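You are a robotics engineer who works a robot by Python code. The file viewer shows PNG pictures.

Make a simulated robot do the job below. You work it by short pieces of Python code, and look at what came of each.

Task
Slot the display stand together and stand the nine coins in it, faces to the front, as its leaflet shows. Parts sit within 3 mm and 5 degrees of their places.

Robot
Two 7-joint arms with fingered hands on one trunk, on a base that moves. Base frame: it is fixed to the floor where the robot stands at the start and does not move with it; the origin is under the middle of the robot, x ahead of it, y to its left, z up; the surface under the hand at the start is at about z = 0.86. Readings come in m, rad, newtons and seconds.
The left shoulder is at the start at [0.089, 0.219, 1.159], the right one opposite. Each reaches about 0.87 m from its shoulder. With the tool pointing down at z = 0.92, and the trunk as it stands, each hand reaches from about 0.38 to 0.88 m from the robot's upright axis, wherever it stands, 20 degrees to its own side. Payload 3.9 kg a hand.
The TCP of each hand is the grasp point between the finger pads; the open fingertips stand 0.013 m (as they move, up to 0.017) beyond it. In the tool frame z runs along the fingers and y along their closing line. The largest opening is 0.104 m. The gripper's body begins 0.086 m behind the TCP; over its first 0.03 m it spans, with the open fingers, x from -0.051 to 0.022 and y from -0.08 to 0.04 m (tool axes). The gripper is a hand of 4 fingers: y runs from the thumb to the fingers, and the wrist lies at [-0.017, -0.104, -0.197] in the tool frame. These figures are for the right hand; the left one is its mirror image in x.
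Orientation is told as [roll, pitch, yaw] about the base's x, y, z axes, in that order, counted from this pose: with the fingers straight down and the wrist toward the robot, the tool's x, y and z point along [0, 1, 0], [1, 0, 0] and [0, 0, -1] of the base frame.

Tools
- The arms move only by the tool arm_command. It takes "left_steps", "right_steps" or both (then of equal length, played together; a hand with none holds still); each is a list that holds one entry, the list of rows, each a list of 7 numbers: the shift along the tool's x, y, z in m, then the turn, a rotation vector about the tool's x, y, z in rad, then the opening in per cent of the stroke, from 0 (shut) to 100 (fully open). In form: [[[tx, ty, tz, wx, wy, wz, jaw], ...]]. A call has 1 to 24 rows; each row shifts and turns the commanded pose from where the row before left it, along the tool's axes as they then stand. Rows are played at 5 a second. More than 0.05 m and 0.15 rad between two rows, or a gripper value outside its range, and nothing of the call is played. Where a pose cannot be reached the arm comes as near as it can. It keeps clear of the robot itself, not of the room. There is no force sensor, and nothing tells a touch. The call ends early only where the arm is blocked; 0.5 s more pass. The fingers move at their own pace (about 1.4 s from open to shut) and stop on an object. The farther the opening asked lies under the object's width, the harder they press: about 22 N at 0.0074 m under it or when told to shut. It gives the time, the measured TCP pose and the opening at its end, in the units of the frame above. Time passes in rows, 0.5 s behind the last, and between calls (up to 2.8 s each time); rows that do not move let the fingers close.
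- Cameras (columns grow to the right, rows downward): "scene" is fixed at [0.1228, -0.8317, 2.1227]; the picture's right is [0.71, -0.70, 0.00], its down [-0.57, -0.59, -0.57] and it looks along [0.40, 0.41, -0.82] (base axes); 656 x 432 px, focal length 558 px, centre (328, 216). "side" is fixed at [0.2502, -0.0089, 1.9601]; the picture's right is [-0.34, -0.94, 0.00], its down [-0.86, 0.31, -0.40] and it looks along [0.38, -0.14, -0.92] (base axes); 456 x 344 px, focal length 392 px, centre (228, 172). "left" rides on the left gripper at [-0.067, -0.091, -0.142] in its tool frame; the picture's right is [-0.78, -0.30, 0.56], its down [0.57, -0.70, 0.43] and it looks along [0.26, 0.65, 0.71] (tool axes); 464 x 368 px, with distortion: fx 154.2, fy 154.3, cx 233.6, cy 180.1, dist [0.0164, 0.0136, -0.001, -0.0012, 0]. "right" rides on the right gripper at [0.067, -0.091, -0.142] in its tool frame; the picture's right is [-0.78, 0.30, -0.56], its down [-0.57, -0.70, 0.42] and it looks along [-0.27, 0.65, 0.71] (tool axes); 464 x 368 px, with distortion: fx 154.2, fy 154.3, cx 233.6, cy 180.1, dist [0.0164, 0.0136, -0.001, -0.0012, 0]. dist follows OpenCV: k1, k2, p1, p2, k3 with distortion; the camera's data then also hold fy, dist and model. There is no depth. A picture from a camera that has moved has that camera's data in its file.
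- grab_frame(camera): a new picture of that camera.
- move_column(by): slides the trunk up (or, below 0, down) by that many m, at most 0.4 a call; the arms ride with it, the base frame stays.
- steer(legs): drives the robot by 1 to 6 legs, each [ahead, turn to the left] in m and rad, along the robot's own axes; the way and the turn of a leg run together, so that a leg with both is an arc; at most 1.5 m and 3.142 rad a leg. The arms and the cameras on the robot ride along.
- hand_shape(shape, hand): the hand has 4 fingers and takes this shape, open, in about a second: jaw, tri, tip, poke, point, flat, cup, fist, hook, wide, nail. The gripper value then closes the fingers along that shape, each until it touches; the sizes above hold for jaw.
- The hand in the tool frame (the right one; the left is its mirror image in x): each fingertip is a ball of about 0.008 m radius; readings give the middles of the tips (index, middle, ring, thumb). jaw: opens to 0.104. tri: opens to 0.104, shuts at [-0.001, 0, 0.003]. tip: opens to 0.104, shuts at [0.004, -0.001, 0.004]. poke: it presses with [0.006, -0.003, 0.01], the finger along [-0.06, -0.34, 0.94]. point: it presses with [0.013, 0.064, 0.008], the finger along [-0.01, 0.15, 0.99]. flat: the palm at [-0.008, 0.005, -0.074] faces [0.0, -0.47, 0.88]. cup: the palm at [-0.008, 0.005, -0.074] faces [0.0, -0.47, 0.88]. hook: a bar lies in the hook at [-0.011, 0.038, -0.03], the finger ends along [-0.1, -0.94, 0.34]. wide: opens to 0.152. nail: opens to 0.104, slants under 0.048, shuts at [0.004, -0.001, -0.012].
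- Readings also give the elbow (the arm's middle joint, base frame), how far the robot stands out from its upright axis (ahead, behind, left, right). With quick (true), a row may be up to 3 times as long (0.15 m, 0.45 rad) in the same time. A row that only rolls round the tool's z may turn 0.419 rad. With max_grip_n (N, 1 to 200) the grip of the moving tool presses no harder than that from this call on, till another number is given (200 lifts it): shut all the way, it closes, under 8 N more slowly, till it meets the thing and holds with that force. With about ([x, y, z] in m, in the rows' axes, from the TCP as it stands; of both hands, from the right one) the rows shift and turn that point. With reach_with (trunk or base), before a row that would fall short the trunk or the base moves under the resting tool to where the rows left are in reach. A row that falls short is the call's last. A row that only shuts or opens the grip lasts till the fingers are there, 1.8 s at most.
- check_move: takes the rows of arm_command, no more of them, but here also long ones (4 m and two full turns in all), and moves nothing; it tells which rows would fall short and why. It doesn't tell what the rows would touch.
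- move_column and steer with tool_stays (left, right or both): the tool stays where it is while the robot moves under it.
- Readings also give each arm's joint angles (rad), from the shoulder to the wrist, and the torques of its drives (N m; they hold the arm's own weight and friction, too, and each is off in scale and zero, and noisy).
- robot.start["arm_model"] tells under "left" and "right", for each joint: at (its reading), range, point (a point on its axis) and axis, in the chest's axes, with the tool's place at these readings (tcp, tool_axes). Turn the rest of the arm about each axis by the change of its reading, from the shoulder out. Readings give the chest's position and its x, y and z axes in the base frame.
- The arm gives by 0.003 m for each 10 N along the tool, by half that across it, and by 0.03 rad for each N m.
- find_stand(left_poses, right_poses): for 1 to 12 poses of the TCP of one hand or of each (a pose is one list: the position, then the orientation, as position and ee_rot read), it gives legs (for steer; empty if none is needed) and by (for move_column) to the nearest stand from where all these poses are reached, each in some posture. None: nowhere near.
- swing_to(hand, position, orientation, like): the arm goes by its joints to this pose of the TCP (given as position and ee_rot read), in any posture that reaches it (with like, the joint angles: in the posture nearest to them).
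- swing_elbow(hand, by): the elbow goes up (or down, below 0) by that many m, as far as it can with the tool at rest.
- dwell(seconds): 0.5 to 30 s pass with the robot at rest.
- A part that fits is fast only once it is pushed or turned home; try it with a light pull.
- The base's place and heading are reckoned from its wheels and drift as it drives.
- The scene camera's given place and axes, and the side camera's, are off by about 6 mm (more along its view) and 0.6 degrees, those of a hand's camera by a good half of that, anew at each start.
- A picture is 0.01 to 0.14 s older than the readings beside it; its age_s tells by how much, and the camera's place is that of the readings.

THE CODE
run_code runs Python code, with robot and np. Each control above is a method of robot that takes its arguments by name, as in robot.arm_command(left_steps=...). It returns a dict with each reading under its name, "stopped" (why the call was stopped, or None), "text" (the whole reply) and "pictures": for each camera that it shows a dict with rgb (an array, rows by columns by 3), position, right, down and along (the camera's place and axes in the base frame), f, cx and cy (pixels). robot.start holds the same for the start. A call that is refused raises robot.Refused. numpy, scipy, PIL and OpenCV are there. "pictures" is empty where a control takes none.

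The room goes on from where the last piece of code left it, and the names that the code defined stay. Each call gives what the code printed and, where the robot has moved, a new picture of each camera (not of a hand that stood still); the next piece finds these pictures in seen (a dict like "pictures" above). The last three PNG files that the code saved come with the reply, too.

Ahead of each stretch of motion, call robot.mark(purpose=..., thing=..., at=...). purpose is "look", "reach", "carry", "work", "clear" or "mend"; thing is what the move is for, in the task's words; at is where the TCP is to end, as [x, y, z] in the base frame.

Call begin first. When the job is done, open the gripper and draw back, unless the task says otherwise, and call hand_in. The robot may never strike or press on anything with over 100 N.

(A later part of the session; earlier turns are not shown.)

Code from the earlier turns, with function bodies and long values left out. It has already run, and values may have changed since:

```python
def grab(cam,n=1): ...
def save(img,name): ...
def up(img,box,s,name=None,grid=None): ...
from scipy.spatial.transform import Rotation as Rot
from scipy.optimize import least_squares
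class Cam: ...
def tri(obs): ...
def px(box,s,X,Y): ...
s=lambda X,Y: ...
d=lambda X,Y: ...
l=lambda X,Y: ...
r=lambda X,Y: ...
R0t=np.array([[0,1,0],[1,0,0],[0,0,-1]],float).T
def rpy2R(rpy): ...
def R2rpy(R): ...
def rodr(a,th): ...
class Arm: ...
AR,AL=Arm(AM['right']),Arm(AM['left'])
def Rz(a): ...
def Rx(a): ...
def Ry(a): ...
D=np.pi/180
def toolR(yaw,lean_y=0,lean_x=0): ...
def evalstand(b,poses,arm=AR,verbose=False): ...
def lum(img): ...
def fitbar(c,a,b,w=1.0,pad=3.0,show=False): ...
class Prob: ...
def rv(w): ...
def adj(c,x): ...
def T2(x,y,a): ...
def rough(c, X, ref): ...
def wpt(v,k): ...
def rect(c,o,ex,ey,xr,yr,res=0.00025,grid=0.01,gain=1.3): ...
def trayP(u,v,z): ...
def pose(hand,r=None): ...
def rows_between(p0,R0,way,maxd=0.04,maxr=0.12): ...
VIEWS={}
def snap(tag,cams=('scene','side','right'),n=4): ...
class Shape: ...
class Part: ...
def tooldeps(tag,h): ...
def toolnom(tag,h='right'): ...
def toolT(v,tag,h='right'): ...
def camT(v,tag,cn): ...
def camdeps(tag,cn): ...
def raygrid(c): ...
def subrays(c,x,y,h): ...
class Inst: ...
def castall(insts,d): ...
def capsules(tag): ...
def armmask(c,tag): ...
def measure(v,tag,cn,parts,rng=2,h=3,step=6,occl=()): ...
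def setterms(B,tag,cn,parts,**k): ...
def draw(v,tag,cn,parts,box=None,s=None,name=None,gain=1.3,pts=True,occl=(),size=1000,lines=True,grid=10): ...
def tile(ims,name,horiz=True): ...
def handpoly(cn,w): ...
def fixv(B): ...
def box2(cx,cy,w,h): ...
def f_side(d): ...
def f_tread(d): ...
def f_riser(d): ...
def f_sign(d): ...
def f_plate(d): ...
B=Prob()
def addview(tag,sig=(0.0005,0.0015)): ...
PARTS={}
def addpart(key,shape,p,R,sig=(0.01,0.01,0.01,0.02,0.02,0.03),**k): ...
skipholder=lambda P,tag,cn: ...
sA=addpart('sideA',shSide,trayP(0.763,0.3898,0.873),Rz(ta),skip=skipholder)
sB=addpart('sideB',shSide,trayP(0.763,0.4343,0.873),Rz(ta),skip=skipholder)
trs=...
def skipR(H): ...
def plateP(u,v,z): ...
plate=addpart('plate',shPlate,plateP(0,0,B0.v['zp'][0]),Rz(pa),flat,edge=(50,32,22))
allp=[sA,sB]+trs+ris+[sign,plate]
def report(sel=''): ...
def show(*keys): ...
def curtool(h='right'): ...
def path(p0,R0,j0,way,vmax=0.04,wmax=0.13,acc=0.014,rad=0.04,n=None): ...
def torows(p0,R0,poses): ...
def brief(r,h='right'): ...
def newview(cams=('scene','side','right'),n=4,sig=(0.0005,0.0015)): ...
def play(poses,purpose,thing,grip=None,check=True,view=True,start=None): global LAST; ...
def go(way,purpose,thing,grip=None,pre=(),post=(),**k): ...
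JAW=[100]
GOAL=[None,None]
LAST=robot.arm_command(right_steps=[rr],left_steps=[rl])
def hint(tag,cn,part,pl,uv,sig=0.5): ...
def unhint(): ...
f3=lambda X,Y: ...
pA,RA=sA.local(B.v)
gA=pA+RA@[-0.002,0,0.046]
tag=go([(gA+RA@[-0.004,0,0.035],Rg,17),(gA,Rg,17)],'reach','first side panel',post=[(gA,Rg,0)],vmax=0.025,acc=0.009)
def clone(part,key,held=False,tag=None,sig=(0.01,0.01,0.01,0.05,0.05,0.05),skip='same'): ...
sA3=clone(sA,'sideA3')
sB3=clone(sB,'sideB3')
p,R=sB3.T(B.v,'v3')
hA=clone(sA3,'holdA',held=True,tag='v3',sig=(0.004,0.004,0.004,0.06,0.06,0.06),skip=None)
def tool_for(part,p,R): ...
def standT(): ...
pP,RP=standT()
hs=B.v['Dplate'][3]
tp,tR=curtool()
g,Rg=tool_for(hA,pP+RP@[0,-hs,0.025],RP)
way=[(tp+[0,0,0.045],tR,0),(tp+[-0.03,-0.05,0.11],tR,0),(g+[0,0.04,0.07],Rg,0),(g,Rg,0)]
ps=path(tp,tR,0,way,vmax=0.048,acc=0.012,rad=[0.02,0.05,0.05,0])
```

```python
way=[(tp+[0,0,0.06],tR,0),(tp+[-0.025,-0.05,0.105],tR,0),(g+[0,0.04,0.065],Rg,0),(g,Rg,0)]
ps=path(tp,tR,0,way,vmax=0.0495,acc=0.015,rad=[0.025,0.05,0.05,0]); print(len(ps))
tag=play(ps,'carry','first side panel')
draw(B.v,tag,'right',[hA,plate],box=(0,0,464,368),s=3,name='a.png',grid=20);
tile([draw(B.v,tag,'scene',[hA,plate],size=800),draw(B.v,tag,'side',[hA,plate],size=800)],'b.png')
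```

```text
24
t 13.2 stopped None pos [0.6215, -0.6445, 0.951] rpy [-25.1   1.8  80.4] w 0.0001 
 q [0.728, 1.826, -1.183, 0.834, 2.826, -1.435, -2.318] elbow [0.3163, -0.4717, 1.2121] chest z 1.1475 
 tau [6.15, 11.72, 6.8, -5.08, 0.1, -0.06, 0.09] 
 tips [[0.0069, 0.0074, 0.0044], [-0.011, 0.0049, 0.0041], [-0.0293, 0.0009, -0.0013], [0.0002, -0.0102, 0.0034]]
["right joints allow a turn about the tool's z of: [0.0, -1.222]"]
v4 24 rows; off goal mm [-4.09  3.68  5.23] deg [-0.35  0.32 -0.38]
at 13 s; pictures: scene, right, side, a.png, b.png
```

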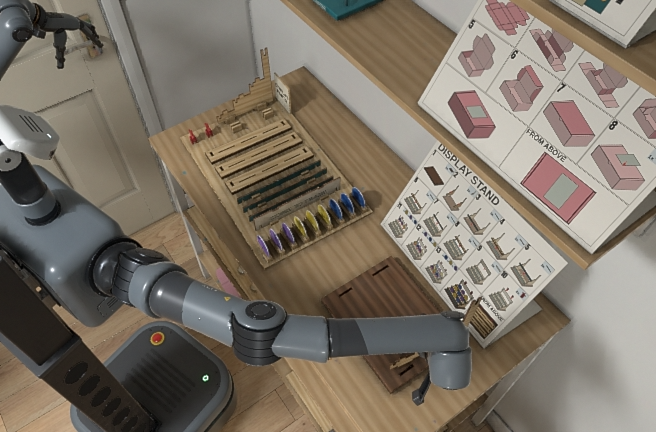

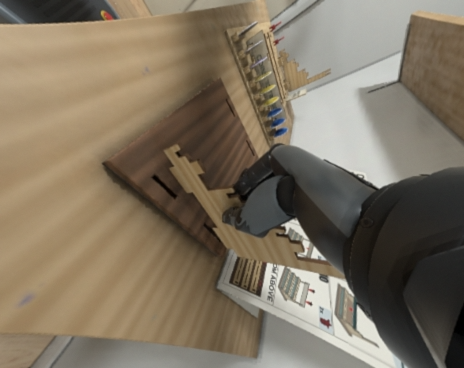

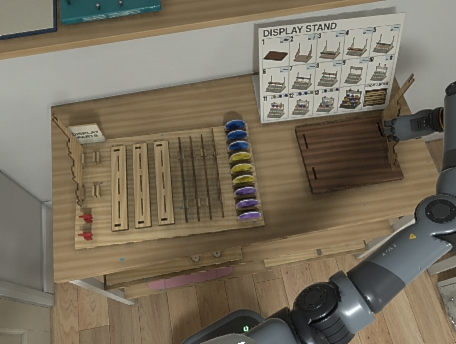

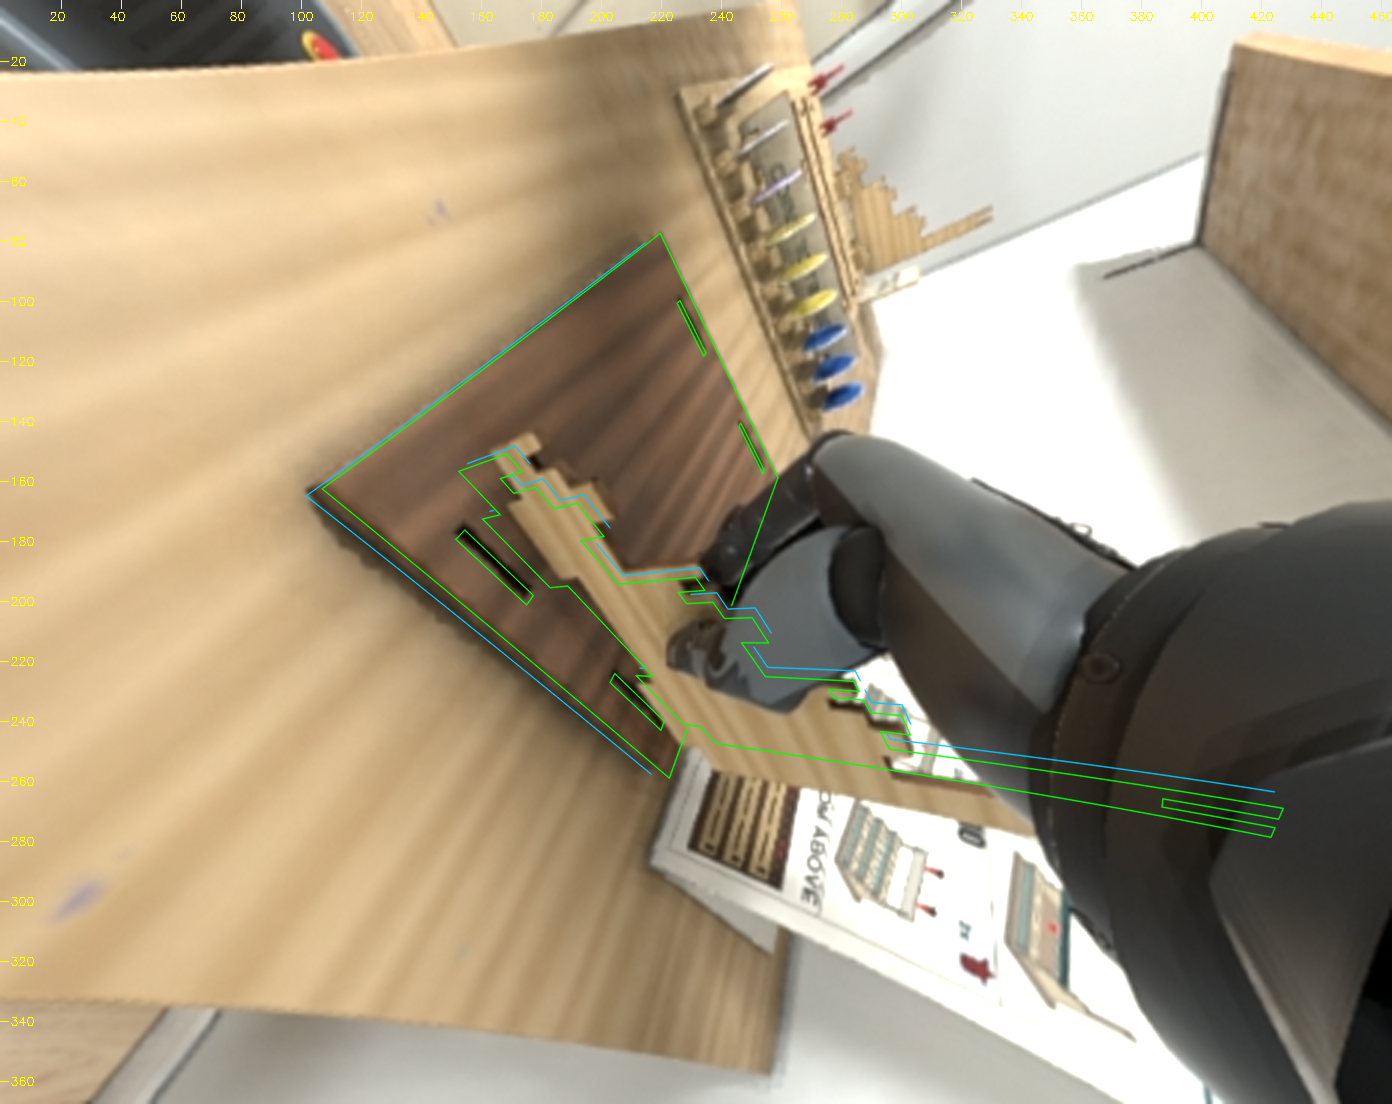

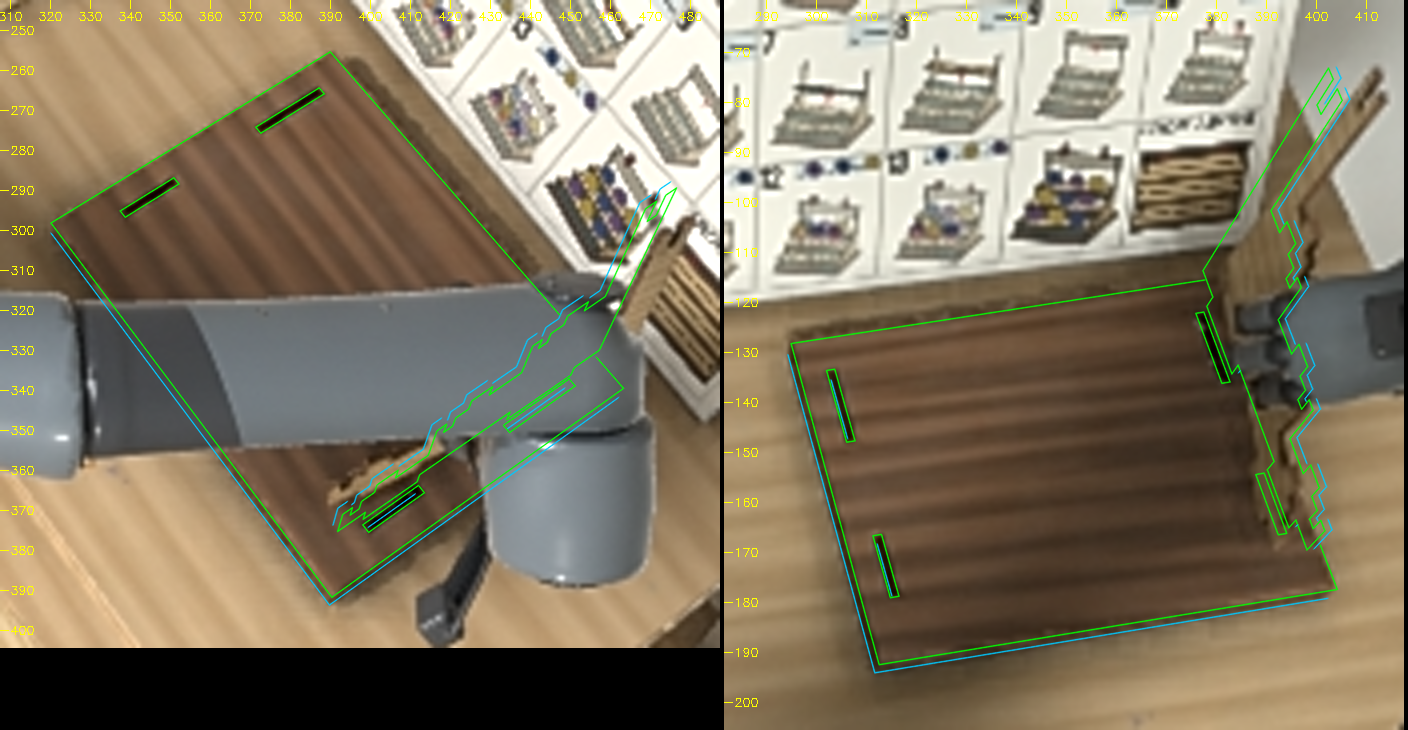

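```python
ds=B.v['Dside']
# start from the plane of the fingertips
hp,hR=hA.local(B.v); Q=Rz(10*D); hA.R0=Q@hR; B.add('holdA',np.r_[Q@hp,0,0,0],(0.01,0.01,0.01,0.1,0.1,0.1))
hint('v4','right',hA,[ds[0],-0.002,0],f3(492,451),0.5)
hint('v4','right',hA,[ds[11],-0.002,ds[4]+2*ds[3]],f3(886,770),0.5)
hint('v4','side',hA,[ds[1],0.002,ds[12]],px((281,61),5,1378-724,68),0.7)
hint('v4','scene',hA,[ds[0],-0.002,0],(391.5,369.5),1)
B.solve(free=['holdA'],huber=20); unhint(); show('holdA')
for rng in (3,2,1):
    for cn in ('right','scene','side'): setterms(B,'v4',cn,[hA,plate],rng=rng,step=5)
    B.solve(huber=3 if rng==3 else 1.5)
def rel(part,ref,tag,off=(0,0,0)):
    p,R=part.T(B.v,tag); p0,R0=ref.T(B.v,tag); return (R0.T@(p-p0)-off)*1000,Rot.from_matrix(R0.T@R).as_rotvec()/D
report('v4'); show('right','d_v4right','holdA','plate','Dside','Dplate')
print(rel(hA,plate,'v4',(0,-B.v['Dplate'][3],0)))
draw(B.v,'v4','right',[hA,plate],box=(95,120,350,290),s=6,name='a.png',grid=20);
tile([draw(B.v,'v4','scene',[hA,plate],box=(380,280,490,395),s=7),draw(B.v,'v4','side',[hA,plate],box=(360,65,430,185),s=7)],'b.png')
```

```text
holdA [17.   8.2 46.5] rot [ 2.01 -1.59  3.46] sd [0.5  1.55 1.02] [1.58 0.82 1.38]
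('v4', 'right') holdA:56/0.6 plate:56/0.8
('v4', 'scene') holdA:5/0.5 plate:35/0.4
('v4', 'side') holdA:15/0.6 plate:29/1.3
right [-2.25 -0.27 -3.73 -3.77 -3.66 -3.54] sd [1.09 0.51 1.46 0.91 0.88 0.89]
d_v4right [-0.15 -0.17  0.22 -1.9  -0.14 -0.77] sd [0.45 0.43 0.39 1.06 1.17 1.04]
holdA [17.3  0.6 44.8] rot [-2.3  -2.49 -0.15] sd [0.58 0.72 1.67] [0.09 0.11 0.09]
plate [ 643.4 -529.8  875.4] rot [ 0.01 -0.01 -0.11] sd [0.74 0.66 1.68] [0.03 0.03 0.05]
Dside [-95.04  98.36  60.12  35.19  26.88   9.81   6.55  11.2   29.57  14.83  11.15  77.29 199.74  87.79  22.14   4.31  38.76  49.14  55.11  11.66] sd [0.21 0.25 0.07 0.07 0.13 0.08 0.12 0.13 0.08 0.12 0.08 0.25 0.25 0.28 0.23 0.07 0.27 0.45 0.17 0.18]
Dplate [-115.57  103.61  140.06  120.13   55.2    41.07   51.08    5.23   20.97] sd [0.2  0.25 0.1  0.09 0.16 0.31 0.46 0.1  0.81]
(array([ 0.3637,  3.2935, 28.7261]), array([ 1.4232, -2.2579, -9.4294]))
at 13 s; pictures: a.png, b.png
```

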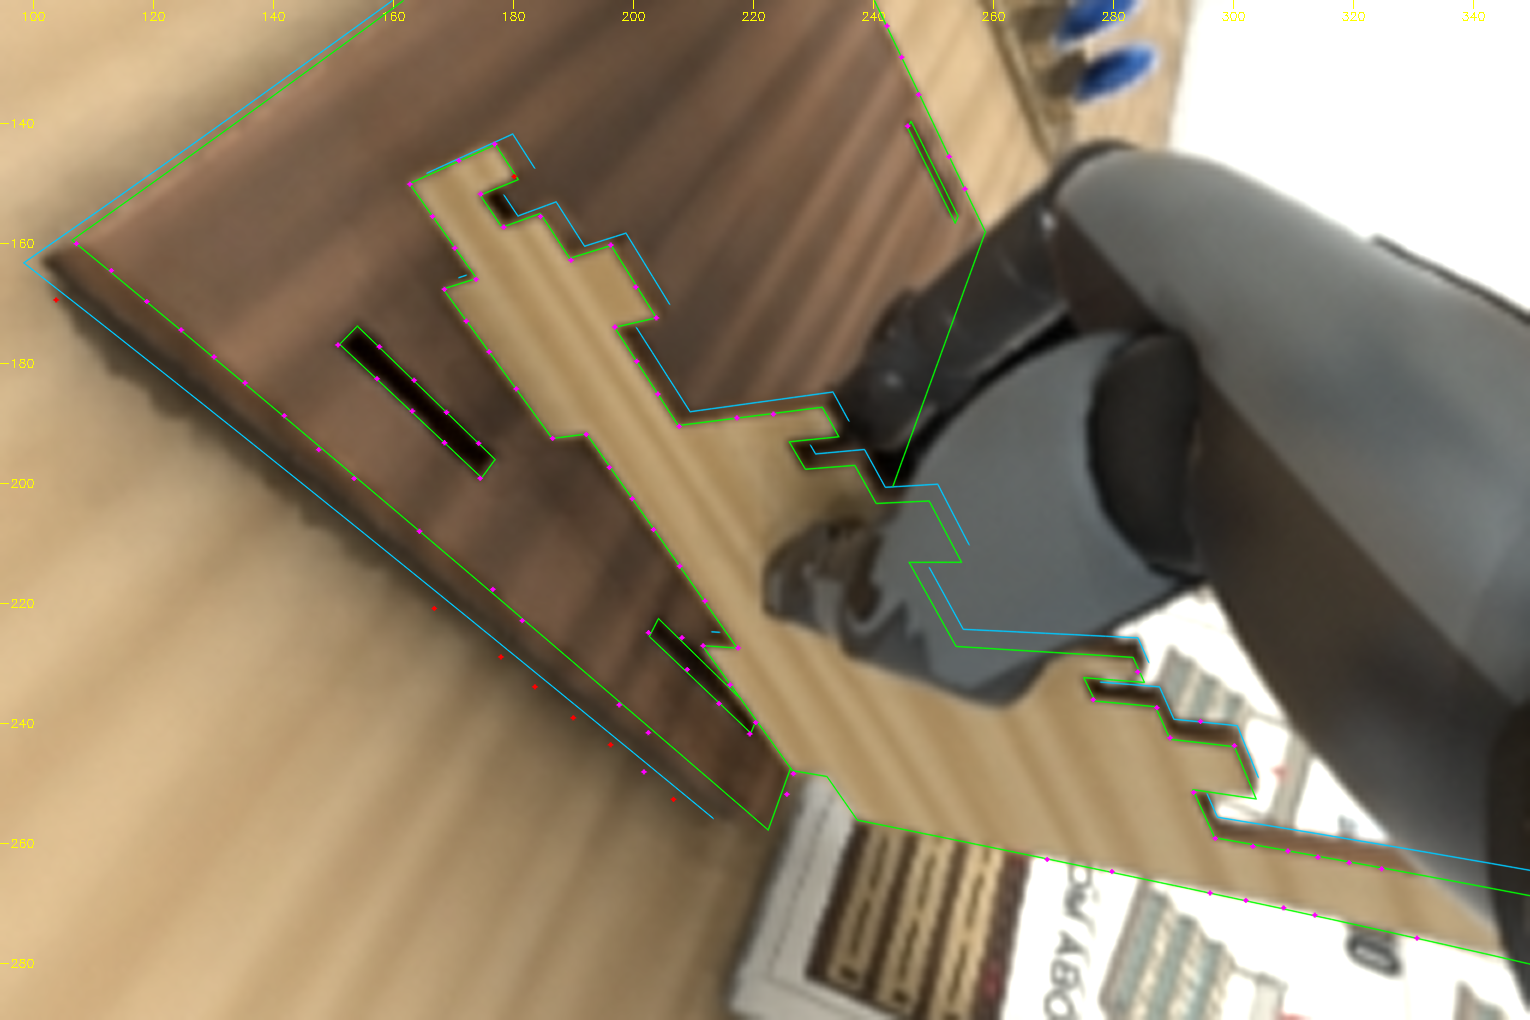

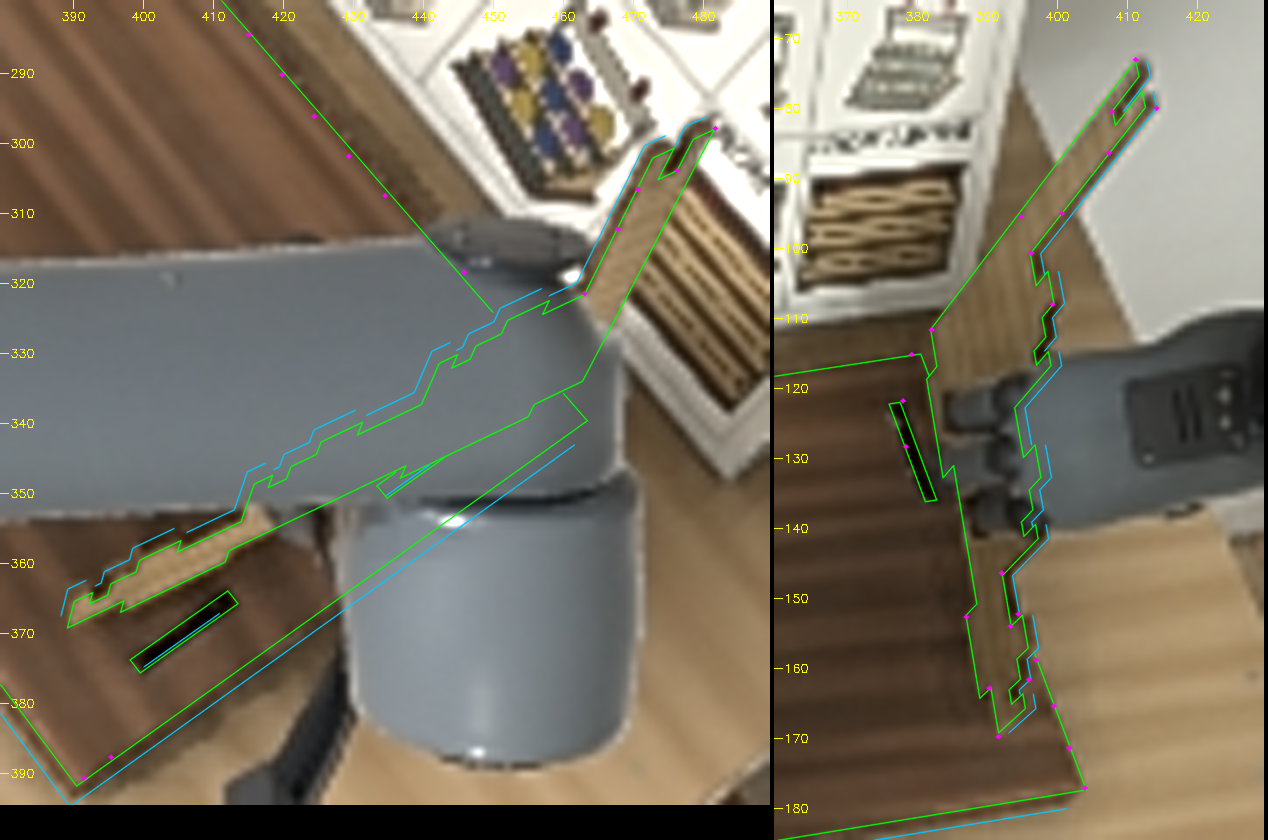

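```python
B.v['Dplate'][8]=0.014; B.prior['Dplate'][0][8]=0.014; B.prior['Dplate'][1][8]=1e-5
plate.skip=lambda P,tag,cn:(P[:,2]<-0.002)|(np.abs(P[:,1])>0.132)|(np.abs(P[:,0])>0.095)
B.terms=[t for t in B.terms if not t[2].endswith('|plate')]
for tg in ('v0','v1','v2','v3'):
    for cn in ('scene','side','right'):
        if (tg,cn) in (('v3','scene'),('v3','side'),('v2','right'),('v3','right')): continue
        setterms(B,tg,cn,[plate],rng=2,step=4)
for cn in ('right','scene','side'): setterms(B,'v4',cn,[hA,plate],rng=2,step=4)
B.solve()
report('plate'); show('right','d_v4right','holdA','plate','Dside','Dplate')
print(rel(hA,plate,'v4',(0,-B.v['Dplate'][3],0)))
def chestT(rd=None):
    rd=rd or LAST; return np.array(rd['chest position']),np.array(rd['chest axes']).T
def manifold(p,R,q0=None,n=9,stepq=0.12):
    ch,CA=chestT(); pl,Rl=CA.T@(p-ch),CA.T@R
    q=AR.ik(pl,Rl,LAST['right_joint angles'] if q0 is None else q0,center=0)[0]; out=[]
    for sg in (1,-1):
        qq=q.copy(); prev=None
        for k in range(n):
            pp,RR,ps,ax=AR.fk(qq,True); J=np.vstack([np.cross(ax,pp-ps).T,ax.T]); nv=np.linalg.svd(J)[2][-1]
            nv=nv*(np.sign(nv@prev) if prev is not None else sg); prev=nv
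            qq,e,m,ps=AR.ik(pl,Rl,qq+nv*stepq*2,it=20,center=0)
            if e<0.001: out.append(((CA@ps[3]+ch)[2],m,qq.round(2)))
    for z,m,q in sorted(out,key=lambda a:a[0]): print('elbow z %.3f margin %.2f'%(z,m),q)
pP,RP=standT(); hs=B.v['Dplate'][3]
g,Rg=tool_for(hA,pP+RP@[0,-hs,0.0],RP); print(g,R2rpy(Rg)/D); manifold(g,Rg)
```

```text
('v0', 'scene') plate:16/0.3
('v0', 'side') plate:5/0.4
('v0', 'right') plate:11/0.5
('v1', 'scene') plate:16/0.3
('v1', 'side') plate:4/0.7
('v1', 'right') plate:13/0.4
('v2', 'scene') plate:16/0.3
('v2', 'side') plate:14/0.4
('v4', 'right') plate:27/0.5
('v4', 'scene') plate:8/0.2
('v4', 'side') plate:10/0.4
right [-2.26 -0.21 -3.75 -4.49 -3.49 -3.3 ] sd [1.09 0.52 1.47 0.93 0.89 0.89]
d_v4right [-0.24 -0.19  0.26 -0.27 -0.98  0.11] sd [0.45 0.43 0.39 1.08 1.2  1.07]
holdA [17.2  0.4 44.9] rot [-2.32 -2.54 -0.24] sd [0.58 0.72 1.67] [0.09 0.1  0.09]
plate [ 643.  -529.8  875.5] rot [ 0.01  0.   -0.07] sd [0.74 0.67 1.69] [0.03 0.03 0.05]
Dside [-95.01  98.36  60.12  35.21  26.88   9.81   6.53  11.21  29.58  14.82  11.14  77.34 199.71  87.78  22.12   4.32  38.84  49.17  55.08  11.7 ] sd [0.2  0.25 0.07 0.07 0.13 0.08 0.11 0.13 0.08 0.11 0.08 0.25 0.25 0.28 0.23 0.06 0.27 0.45 0.17 0.17]
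Dplate [-113.    107.    140.    120.15   55.1    40.49   50.86    5.28   14.  ] sd [2.   2.   2.   0.09 0.13 0.26 0.39 0.1  0.01]
(array([ 0.8845,  3.1334, 28.6351]), array([ 1.3385, -2.3626, -9.6481]))
[ 0.621  -0.6461  0.9235] [-22.5073   2.8776  89.9982]
elbow z 1.094 margin 0.11 [ 0.31  1.29  0.43  0.73  1.55 -1.89 -2.22]
elbow z 1.106 margin 0.17 [ 0.27  1.35  0.3   0.72  1.72 -1.84 -2.22]
elbow z 1.120 margin 0.23 [ 0.26  1.42  0.14  0.7   1.88 -1.78 -2.24]
elbow z 1.133 margin 0.27 [ 0.27  1.48 -0.02  0.69  2.03 -1.74 -2.27]
elbow z 1.144 margin 0.31 [ 0.32  1.53 -0.2   0.67  2.17 -1.7  -2.3 ]
elbow z 1.154 margin 0.33 [ 0.38  1.57 -0.39  0.65  2.29 -1.68 -2.33]
elbow z 1.162 margin 0.35 [ 0.47  1.6  -0.58  0.63  2.39 -1.66 -2.36]
elbow z 1.169 margin 0.36 [ 0.57  1.62 -0.77  0.61  2.49 -1.65 -2.39]
elbow z 1.174 margin 0.29 [ 0.68  1.63 -0.96  0.6   2.57 -1.64 -2.42]
elbow z 1.182 margin 0.12 [ 0.9   1.63 -1.35  0.55  2.74 -1.63 -2.48]
elbow z 1.185 margin 0.03 [ 1.    1.61 -1.54  0.52  2.83 -1.64 -2.51]
at 13 s; pictures: none, as the robot has not moved
```

```python
robot.mark(purpose='carry',thing='first side panel',at=[0.621,-0.646,0.94])
LAST=robot.swing_elbow(hand='right',by=-0.05); brief(LAST)
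tag=newview(); p,R=toolnom(tag); print(tag,((p-GOAL[0])*1000).round(2),(Rot.from_matrix(R@GOAL[1].T).as_rotvec()/D).round(2))
p4,R4=toolnom('v4'); print((p-p4)*1000)
for rng in (2,1):
    for cn in ('right','scene','side'): setterms(B,tag,cn,[hA,plate],rng=rng,step=4)
    B.solve()
report(tag); print(rel(hA,plate,tag,(0,-B.v['Dplate'][3],0))); show('d_'+tag+'right')
```

```text
t 15.2 stopped None pos [0.6212, -0.6456, 0.9516] rpy [-25.    1.7  80.2] w 0.0001 
 q [-0.119, 1.658, 0.082, 0.88, 2.388, -1.503, -2.131] elbow [0.2878, -0.484, 1.168] chest z 1.1431 
 tau [5.81, 13.78, 8.0, -0.89, 0.29, 0.04, -0.03] 
 tips [[0.0069, 0.0074, 0.0044], [-0.011, 0.0049, 0.0041], [-0.0297, 0.0021, -0.0007], [0.0002, -0.0102, 0.0034]]
v5 [-2.42  3.97  5.43] [-0.37  0.35 -0.49]
[1.6704 0.2949 0.1948]
('v5', 'right') holdA:65/1.3 plate:27/1.0
('v5', 'scene') holdA:9/0.3 plate:8/0.3
('v5', 'side') holdA:20/1.0 plate:10/0.3
(array([ 1.1859,  2.845 , 29.1764]), array([ 0.8727, -2.1596, -9.464 ]))
d_v5right [ 0.2  -0.36 -0.27  0.17  1.83 -4.61] sd [0.35 0.33 0.33 1.03 1.1  0.96]
at 15 s; pictures: scene, side
```

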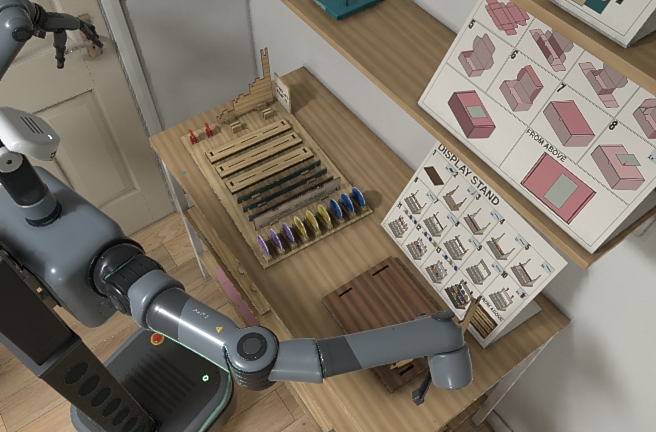

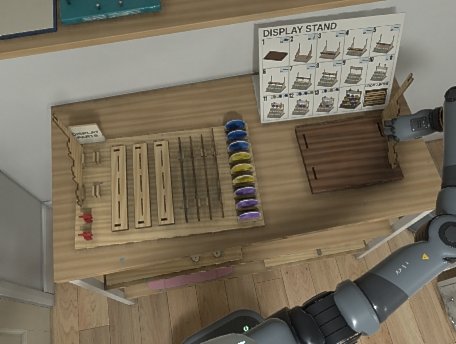

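```python
LIB3=r'''
def drop(tag=None,key=None):
    B.terms=[t for t in B.terms if not ('|' in t[2] and (tag is None or t[2].split('|')[0]==tag) and (key is None or t[2].split('|')[2]==key))]
def refit(h,tag,others,cams=('right','scene','side'),rngs=(2,1),step=4,occl=(),sig=(0.004,0.004,0.004,0.05,0.05,0.05),full=False,more=()):
    key=h.key.split('@')[0]+'@'+tag
    if key in PARTS and h.key==key: n=h
    else:
        p,R=h.local(B.v); n=addpart(key,h.shape,p,R,sig,held=True,edge=h.edge,skip=h.skip)
    free=[key,'d_'+tag+'right']+list(more)
    for rng in rngs:
        for cn in cams: setterms(B,tag,cn,[n]+list(others),rng=rng,step=step,occl=occl)
        B.solve(free=free,huber=3 if rng>=3 else 1.5)
    if full: B.solve()
    report(tag+'|'); p,R=h.local(B.v); p2,R2=n.local(B.v)
    print('hold change',((p2-p)*1000).round(2),(Rot.from_matrix(R2@R.T).as_rotvec()/D).round(2)); show(key,'d_'+tag+'right')
    return n
CH={'p':np.zeros(3),'R':np.eye(3),'obs':[]}
def chain(rows):
    for r in rows: CH['p']=CH['p']+CH['R']@np.array(r[:3]); CH['R']=CH['R']@rv(r[3:6])
def chainobs(tag,w=1.0): CH['obs'].append((CH['p'].copy(),CH['R'].copy(),tag,w))
def cmdtool():
    obs=CH['obs'][-14:]; M=[toolT(B.v,o[2]) for o in obs]; Q0=M[-1][1]@obs[-1][1].T
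    def T(x): Q=rv(x[3:])@Q0; return Q,M[-1][0]+x[:3]-Q@obs[-1][0]
    def res(x):
        Q,t=T(x); return np.concatenate([np.r_[(Q@o[0]+t-m[0])/0.001,Rot.from_matrix(Q@o[1]@m[1].T).as_rotvec()/0.006]*o[3] for o,m in zip(obs,M)])
    r=least_squares(res,np.zeros(6),loss='soft_l1',x_scale=1e-3); Q,t=T(r.x); CH['res']=r.fun.reshape(-1,6)
    return Q@CH['p']+t,Q@CH['R']
def play(poses,purpose,thing,grip=None,check=True,view=True,start=None,free=True):
    global LAST
    p0,R0=start or curtool(); rows=torows(p0,R0,poses); assert len(rows)<=24,len(rows)
    if check:
        c=robot.check_move(right_steps=[rows])['text']
        if not c.startswith('every row'): print('NOT MOVED:',c); return None
    if purpose: robot.mark(purpose=purpose,thing=thing,at=[round(float(x),4) for x in poses[-1][0]])
    kw={} if grip is None else {'max_grip_n':grip}
    LAST=robot.arm_command(right_steps=[rows],**kw); JAW[0]=rows[-1][6]; GOAL[:]=[poses[-1][0],poses[-1][1]]; brief(LAST); chain(rows)
    if LAST['stopped']: print(LAST['text']); CH['obs']=[]
    if not view: return True
    tag=newview(); p,R=toolnom(tag); print(tag,len(rows),'rows; off goal mm',((p-GOAL[0])*1000).round(2),'deg',(Rot.from_matrix(R@GOAL[1].T).as_rotvec()/D).round(2))
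    chainobs(tag,1.0 if free else 0.2)
    return tag
def go(way,purpose,thing,grip=None,pre=(),post=(),cmd=False,free=True,**k):
    p0,R0=cmdtool() if cmd else curtool(); ps=list(pre); a=ps[-1] if ps else (p0,R0,JAW[0])
    return play(ps+path(*a,way,**k)+list(post),purpose,thing,grip,start=(p0,R0),free=free)
'''
exec(LIB3)
chainobs('v5')
drop('v5','holdA')
hA=refit(hA,'v5',[plate],full=True)
print(rel(hA,plate,'v5',(0,-B.v['Dplate'][3],0)))
```

```text
('v5', 'right') holdA@v5:72/0.7 plate:26/0.4
('v5', 'scene') holdA@v5:9/0.2 plate:8/0.2
('v5', 'side') holdA@v5:20/0.5 plate:9/0.3
hold change [ 0.21 -0.11 -0.02] [ 0.26  0.45 -0.6 ]
holdA@v5 [17.5  0.4 44.8] rot [-0.25  0.4   0.37] sd [0.54 0.67 1.53] [0.08 0.1  0.08]
d_v5right [ 0.39 -0.6  -0.21  0.12 -0.33 -0.53] sd [0.35 0.33 0.34 1.03 1.15 0.99]
(array([ 1.0894,  2.6708, 28.879 ]), array([ 0.7617, -1.8691, -9.3074]))
at 15 s; pictures: none, as the robot has not moved
```

```python
pP,RP=standT(); hs=B.v['Dplate'][3]
g,Rg=tool_for(hA,pP+RP@[0,-hs,0.0155],RP)
tag=go([(g,Rg,0)],'carry','first side panel',vmax=0.02,wmax=0.05,acc=0.008)
hA=refit(hA,tag,[plate],full=True)
print(rel(hA,plate,tag,(0,-B.v['Dplate'][3],0)))
draw(B.v,tag,'right',[hA,plate],box=(110,120,330,290),s=6,name='a.png',grid=20);
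```

```text
t 17.3 stopped None pos [0.6207, -0.6494, 0.939] rpy [-23.2   2.6  89.8] w 0.0001 
 q [0.321, 1.518, -0.084, 0.658, 2.082, -1.754, -2.271] elbow [0.3342, -0.4732, 1.1418] chest z 1.1431 
 tau [7.56, 13.84, 6.28, 1.59, 0.09, -0.17, -0.01] 
 tips [[0.0069, 0.0074, 0.0044], [-0.011, 0.0049, 0.0041], [-0.0297, 0.0021, -0.0007], [0.0002, -0.0102, 0.0034]]
["right joints allow a turn about the tool's z of: [1.571, -1.047]"]
v6 6 rows; off goal mm [-1.21 -0.91  2.18] deg [-0.16  0.02  0.2 ]
('v6', 'right') holdA@v6:73/0.6 plate:16/0.7
('v6', 'scene') holdA@v6:4/1.2 plate:8/0.2
('v6', 'side') holdA@v6:20/0.5 plate:13/0.5
hold change [ 0.16 -0.05 -0.12] [-0.06  0.12 -0.03]
holdA@v6 [17.8  0.4 44.8] rot [0.03 0.11 0.05] sd [0.51 0.6  1.4 ] [0.07 0.09 0.07]
d_v6right [ 0.11  0.29  0.36  1.93 -1.14  0.48] sd [0.32 0.3  0.3  1.07 1.2  1.03]
(array([-1.2189, -0.9117, 17.2038]), array([-0.2118,  0.0161,  0.1839]))
at 17 s; pictures: scene, right, side, a.png
```

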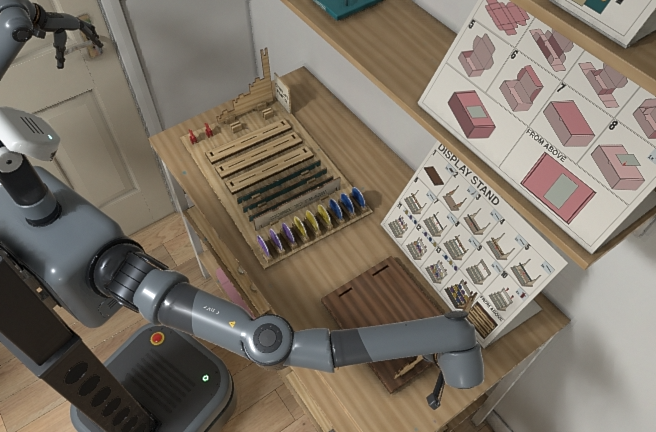

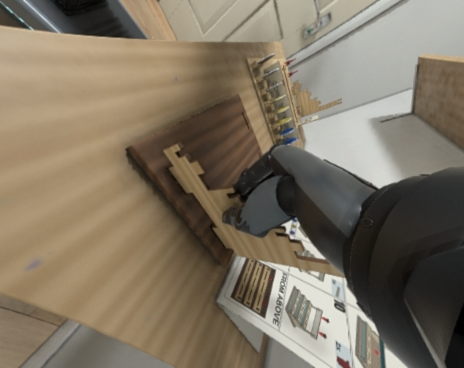

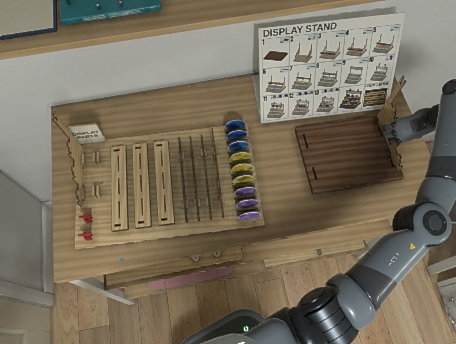

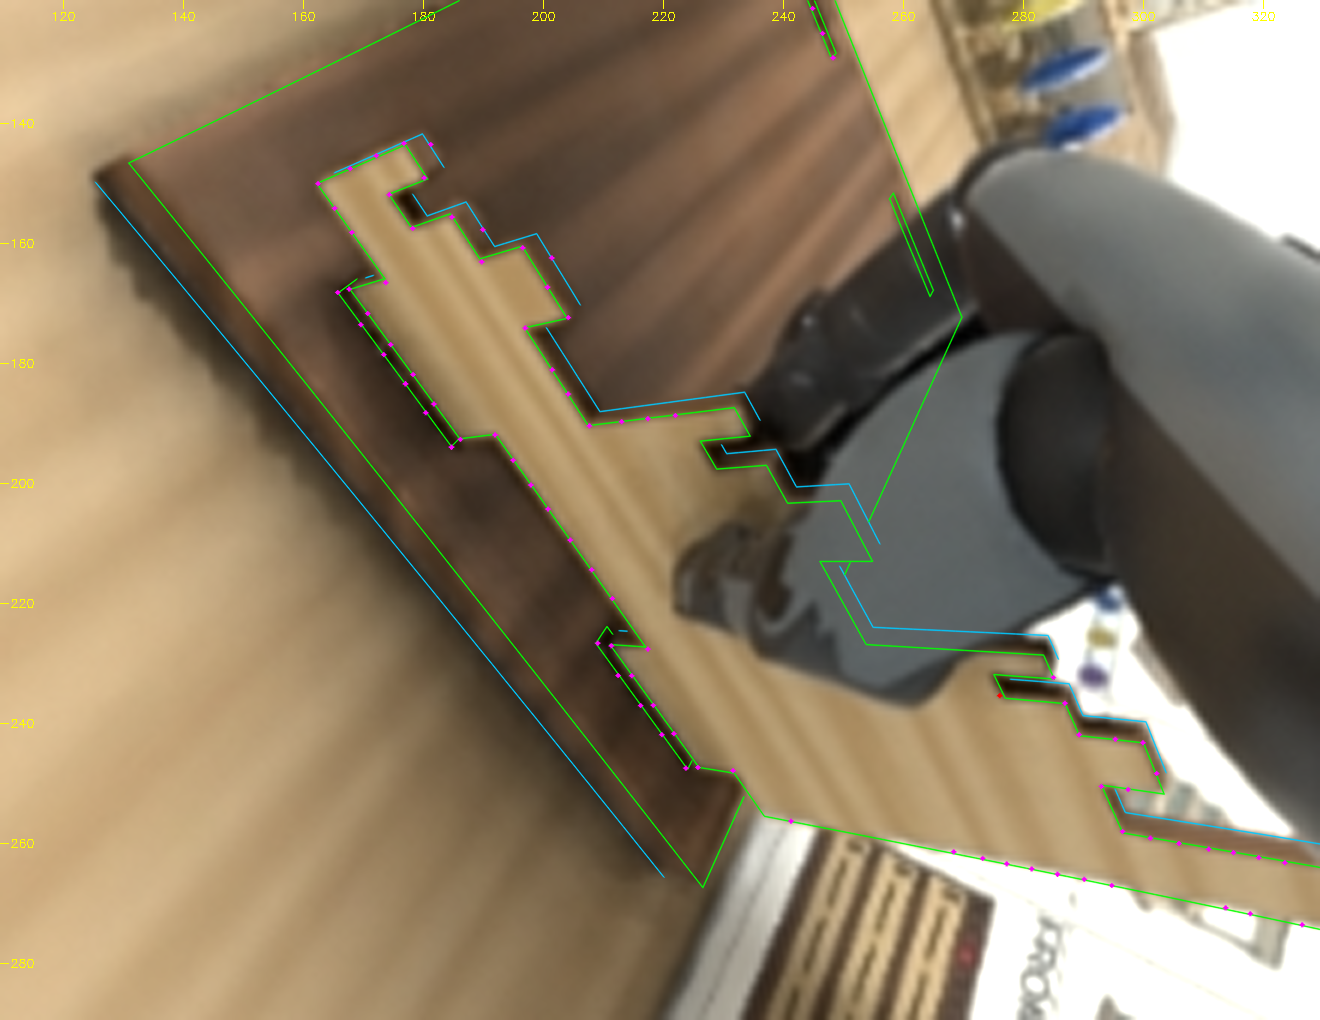

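```python
pP,RP=standT(); hs=B.v['Dplate'][3]
g,Rg=tool_for(hA,pP+RP@[0,-hs,0.012],RP)
tag=go([(g+[0,0,0.003],Rg,0),(g,Rg,0)],'carry','first side panel',vmax=0.003,wmax=0.05,acc=0.003,rad=0.001)
hA=refit(hA,tag,[plate],full=True)
print(rel(hA,plate,tag,(0,-B.v['Dplate'][3],0)))
draw(B.v,tag,'right',[hA,plate],box=(140,130,260,270),s=8,name='a.png',grid=20,pts=False);
```

```text
t 18.3 stopped None pos [0.6226, -0.6469, 0.9344] rpy [-23.3   2.2  89.7] w 0.0001 
 q [0.328, 1.506, -0.084, 0.649, 2.077, -1.752, -2.279] elbow [0.3342, -0.4725, 1.1375] chest z 1.1431 
 tau [6.96, 14.1, 6.12, 2.0, 0.18, -0.16, 0.05] 
 tips [[0.0069, 0.0074, 0.0044], [-0.011, 0.0049, 0.0041], [-0.0297, 0.0021, -0.0007], [0.0002, -0.0102, 0.0034]]
["right joints allow a turn about the tool's z of: [1.571, -1.047]"]
v7 3 rows; off goal mm [ 0.64  1.05 -1.3 ] deg [ 0.23 -0.22  0.2 ]
('v7', 'right') holdA@v7:75/0.6 plate:16/0.6
('v7', 'scene') holdA@v7:6/0.5 plate:8/0.3
('v7', 'side') holdA@v7:22/0.6 plate:11/0.4
hold change [ 0.02  0.01 -0.08] [-0.07  0.02 -0.01]
holdA@v7 [17.8  0.3 44.6] rot [0.04 0.02 0.04] sd [0.49 0.57 1.3 ] [0.07 0.09 0.07]
d_v7right [-0.13 -0.58 -0.75 -0.09 -0.54 -0.85] sd [0.28 0.27 0.29 1.06 1.23 1.07]
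(array([ 0.4477,  0.6252, 11.6967]), array([ 0.291 , -0.1877,  0.2909]))
at 18 s; pictures: scene, right, side, a.png
```

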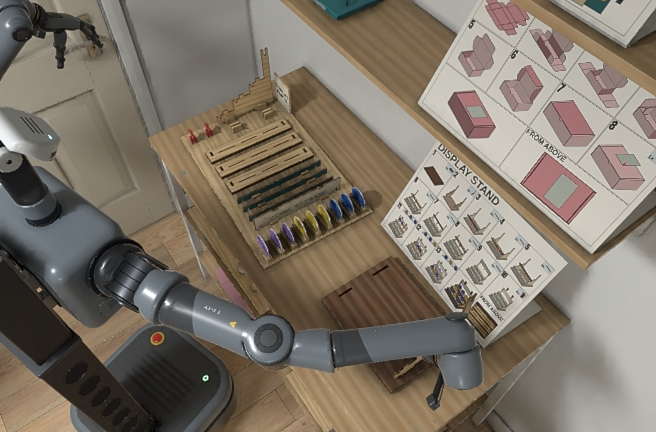

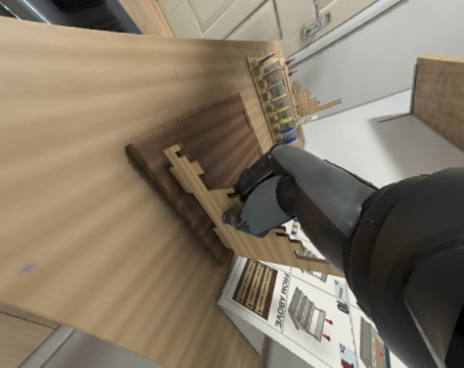

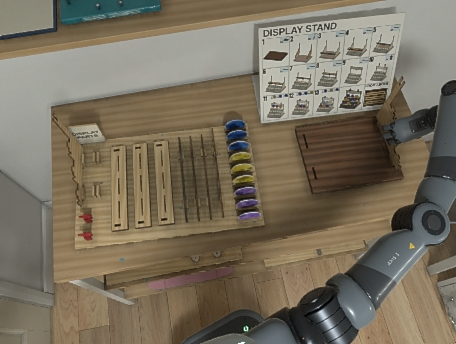

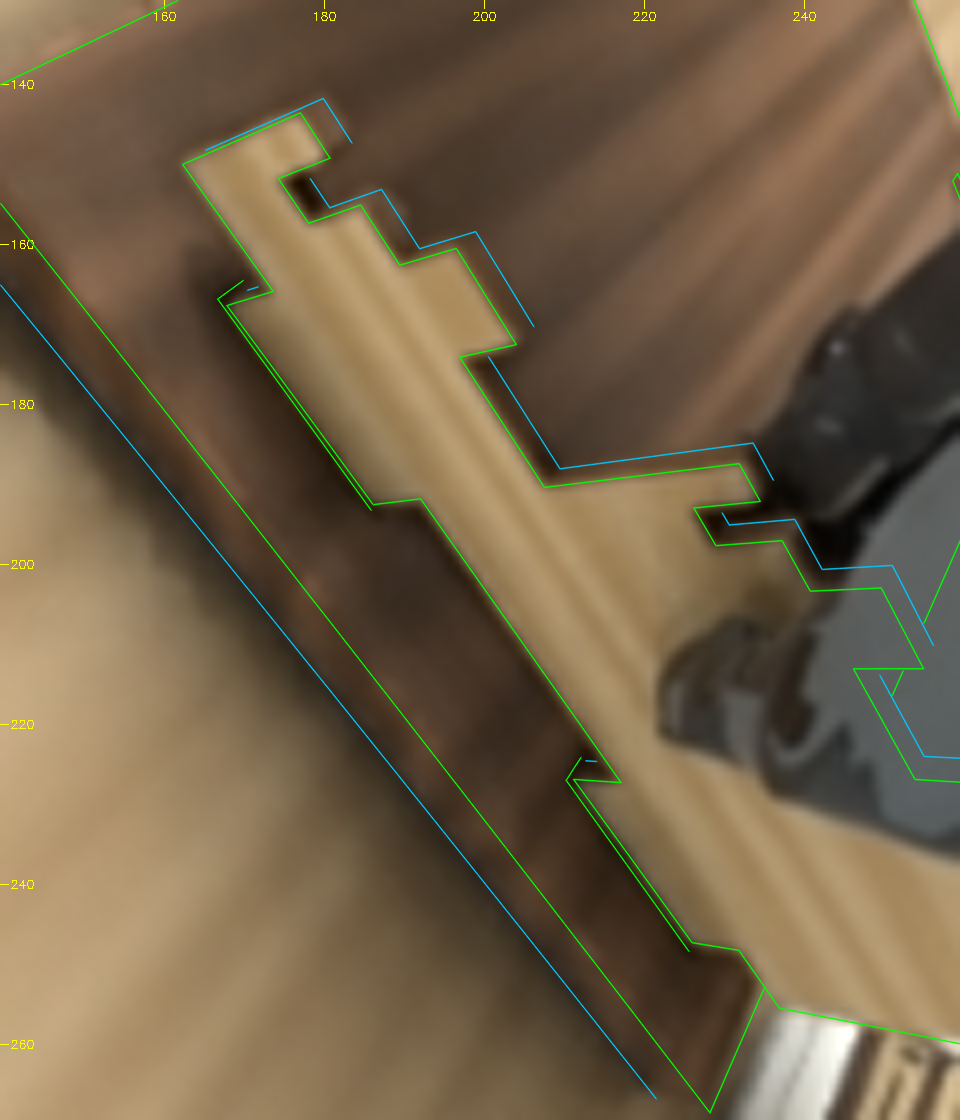

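```python
pP,RP=standT(); hs=B.v['Dplate'][3]
g,Rg=tool_for(hA,pP+RP@[0,-hs,0.006],RP)
ps=[(g+[0,0,z],Rg,0) for z in (0.0055,0.0045,0.003,0.0015,0)]
tag=play(ps,'carry','first side panel',free=False)
hA=refit(hA,tag,[plate],rngs=(3,2,1))
print(rel(hA,plate,tag,(0,-B.v['Dplate'][3],0)))
draw(B.v,tag,'right',[hA,plate],box=(140,130,260,270),s=8,name='a.png',grid=20,pts=False);
```

```text
t 19.5 stopped None pos [0.6226, -0.6482, 0.9275] rpy [-23.1   2.6  89.3] w 0.0001 
 q [0.304, 1.504, -0.08, 0.667, 2.082, -1.731, -2.271] elbow [0.3323, -0.4703, 1.1337] chest z 1.1431 
 tau [6.59, 14.08, 6.35, 1.56, 0.05, -0.11, 0.0] 
 tips [[0.0069, 0.0074, 0.0044], [-0.011, 0.0049, 0.0041], [-0.0297, 0.0021, -0.0007], [0.0002, -0.0102, 0.0034]]
["right joints allow a turn about the tool's z of: [1.396, -1.047]"]
v8 5 rows; off goal mm [ 0.55 -0.1  -0.46] deg [-0.05  0.14 -0.27]
('v8', 'right') holdA@v8:61/0.7 plate:16/0.7
('v8', 'scene') holdA@v8:6/0.4 plate:8/0.2
('v8', 'side') holdA@v8:19/0.6 plate:11/0.4
hold change [-0.27  0.09  0.15] [-0.09 -0.22 -0.09]
holdA@v8 [17.5  0.4 44.8] rot [ 0.08 -0.2   0.13] sd [0.09 0.09 0.13] [0.07 0.08 0.06]
d_v8right [ 0.26 -0.05  0.07 -0.93 -1.23 -1.51] sd [0.18 0.11 0.22 0.96 1.21 1.01]
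(array([ 0.5859, -0.0002,  5.3353]), array([ 0.0344, -0.1396, -0.0393]))
at 20 s; pictures: scene, right, side, a.png
```

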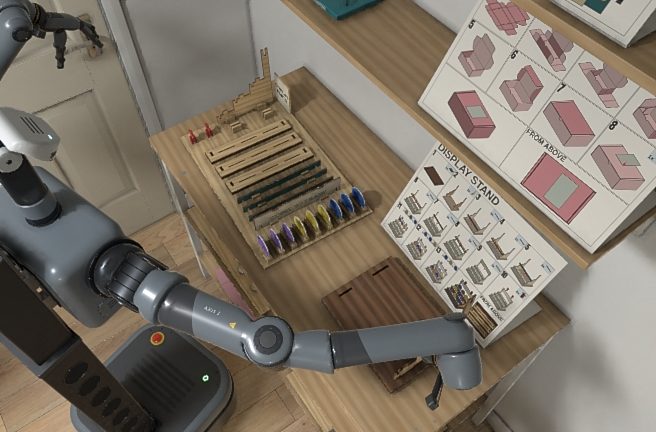

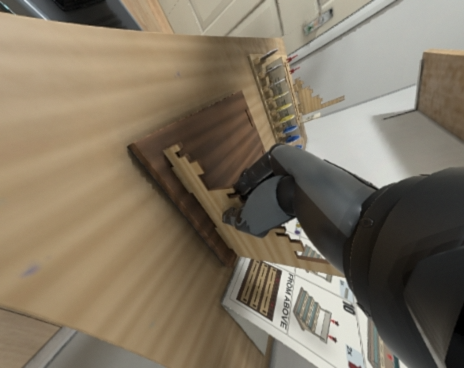

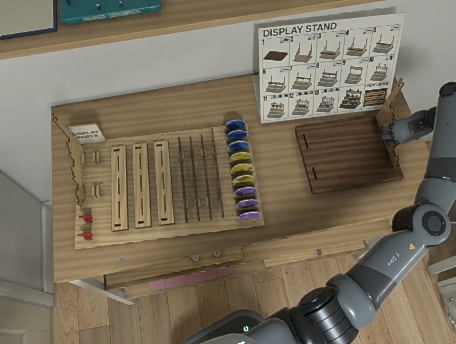

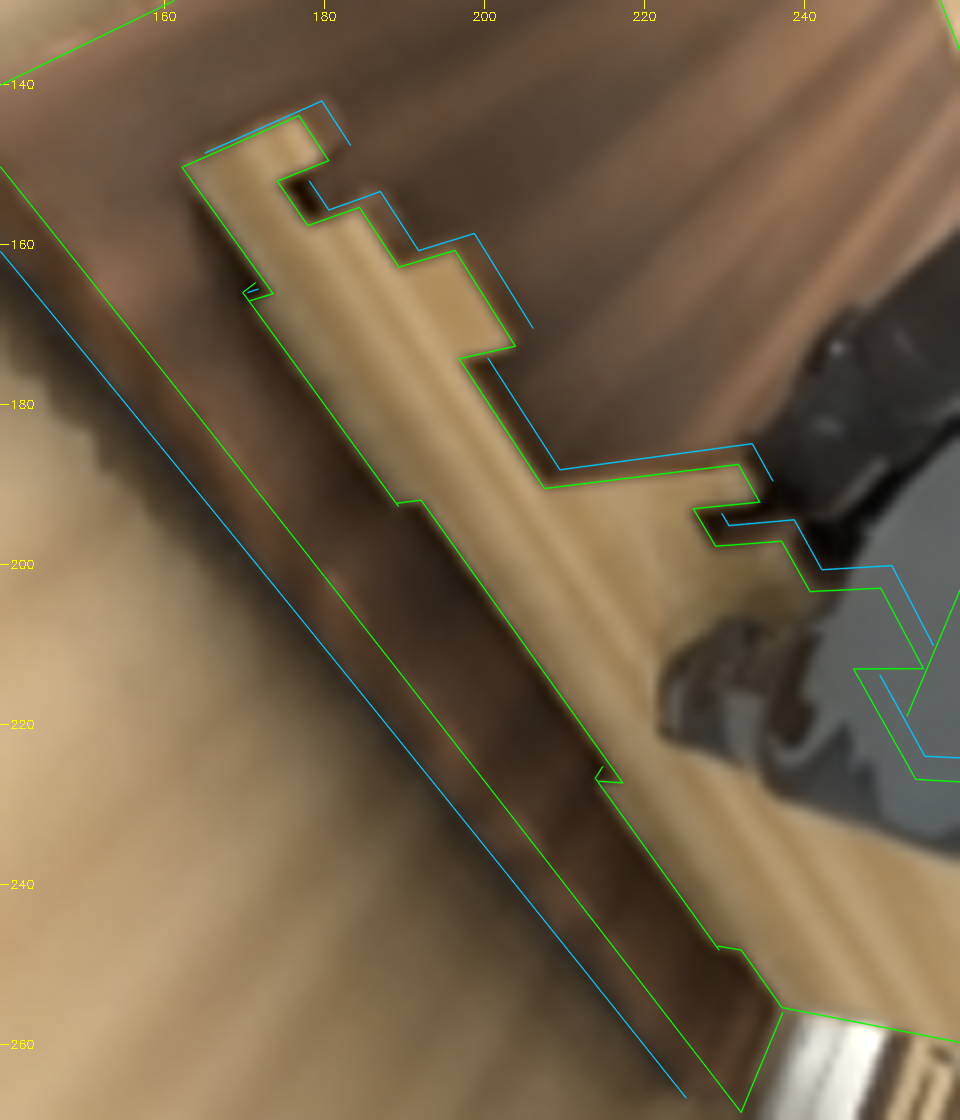

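```python
g,Rg=tool_for(hA,pP+RP@[0,-hs,-0.003],RP)
ps=[(g+[0,0,z],Rg,0) for z in (0.006,0.004,0.002,0.0007,0,0)]
tag=play(ps,'work','first side panel',free=False)
hA=refit(hA,tag,[plate],rngs=(3,2,1))
print(rel(hA,plate,tag,(0,-B.v['Dplate'][3],0)))
draw(B.v,tag,'right',[hA,plate],box=(140,130,260,270),s=8,name='a.png',grid=20,pts=False);
```

```text
t 20.8 stopped None pos [0.6213, -0.6481, 0.9239] rpy [-23.3   2.6  89.4] w 0.0001 
 q [0.305, 1.494, -0.08, 0.658, 2.075, -1.726, -2.283] elbow [0.3356, -0.473, 1.131] chest z 1.1434 
 tau [5.12, 11.48, 3.83, 0.37, -0.97, -0.58, 0.16] 
 tips [[0.0069, 0.0074, 0.0044], [-0.0106, 0.0038, 0.0026], [-0.0297, 0.0021, -0.0007], [-0.0003, -0.0105, 0.0011]]
["right joints allow a turn about the tool's z of: [1.396, -1.047]"]
v9 6 rows; off goal mm [ 1.19 -0.78  2.01] deg [-0.13 -0.32  0.01]
('v9', 'right') holdA@v9:61/0.5 plate:16/0.8
('v9', 'scene') holdA@v9:5/0.6 plate:8/0.2
('v9', 'side') holdA@v9:19/0.7 plate:11/0.3
hold change [-0.17  0.23 -0.25] [-0.2   0.26  0.18]
holdA@v9 [17.4  0.6 44.5] rot [ 0.21  0.3  -0.1 ] sd [0.1  0.09 0.13] [0.07 0.08 0.07]
d_v9right [ 0.23  0.41 -1.22 -0.62  0.81  1.19] sd [0.23 0.13 0.22 0.99 1.25 1.01]
(array([0.8041, 0.0025, 0.3155]), array([ 0.1844,  0.0134, -0.1311]))
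at 21 s; pictures: scene, right, side, a.png
```

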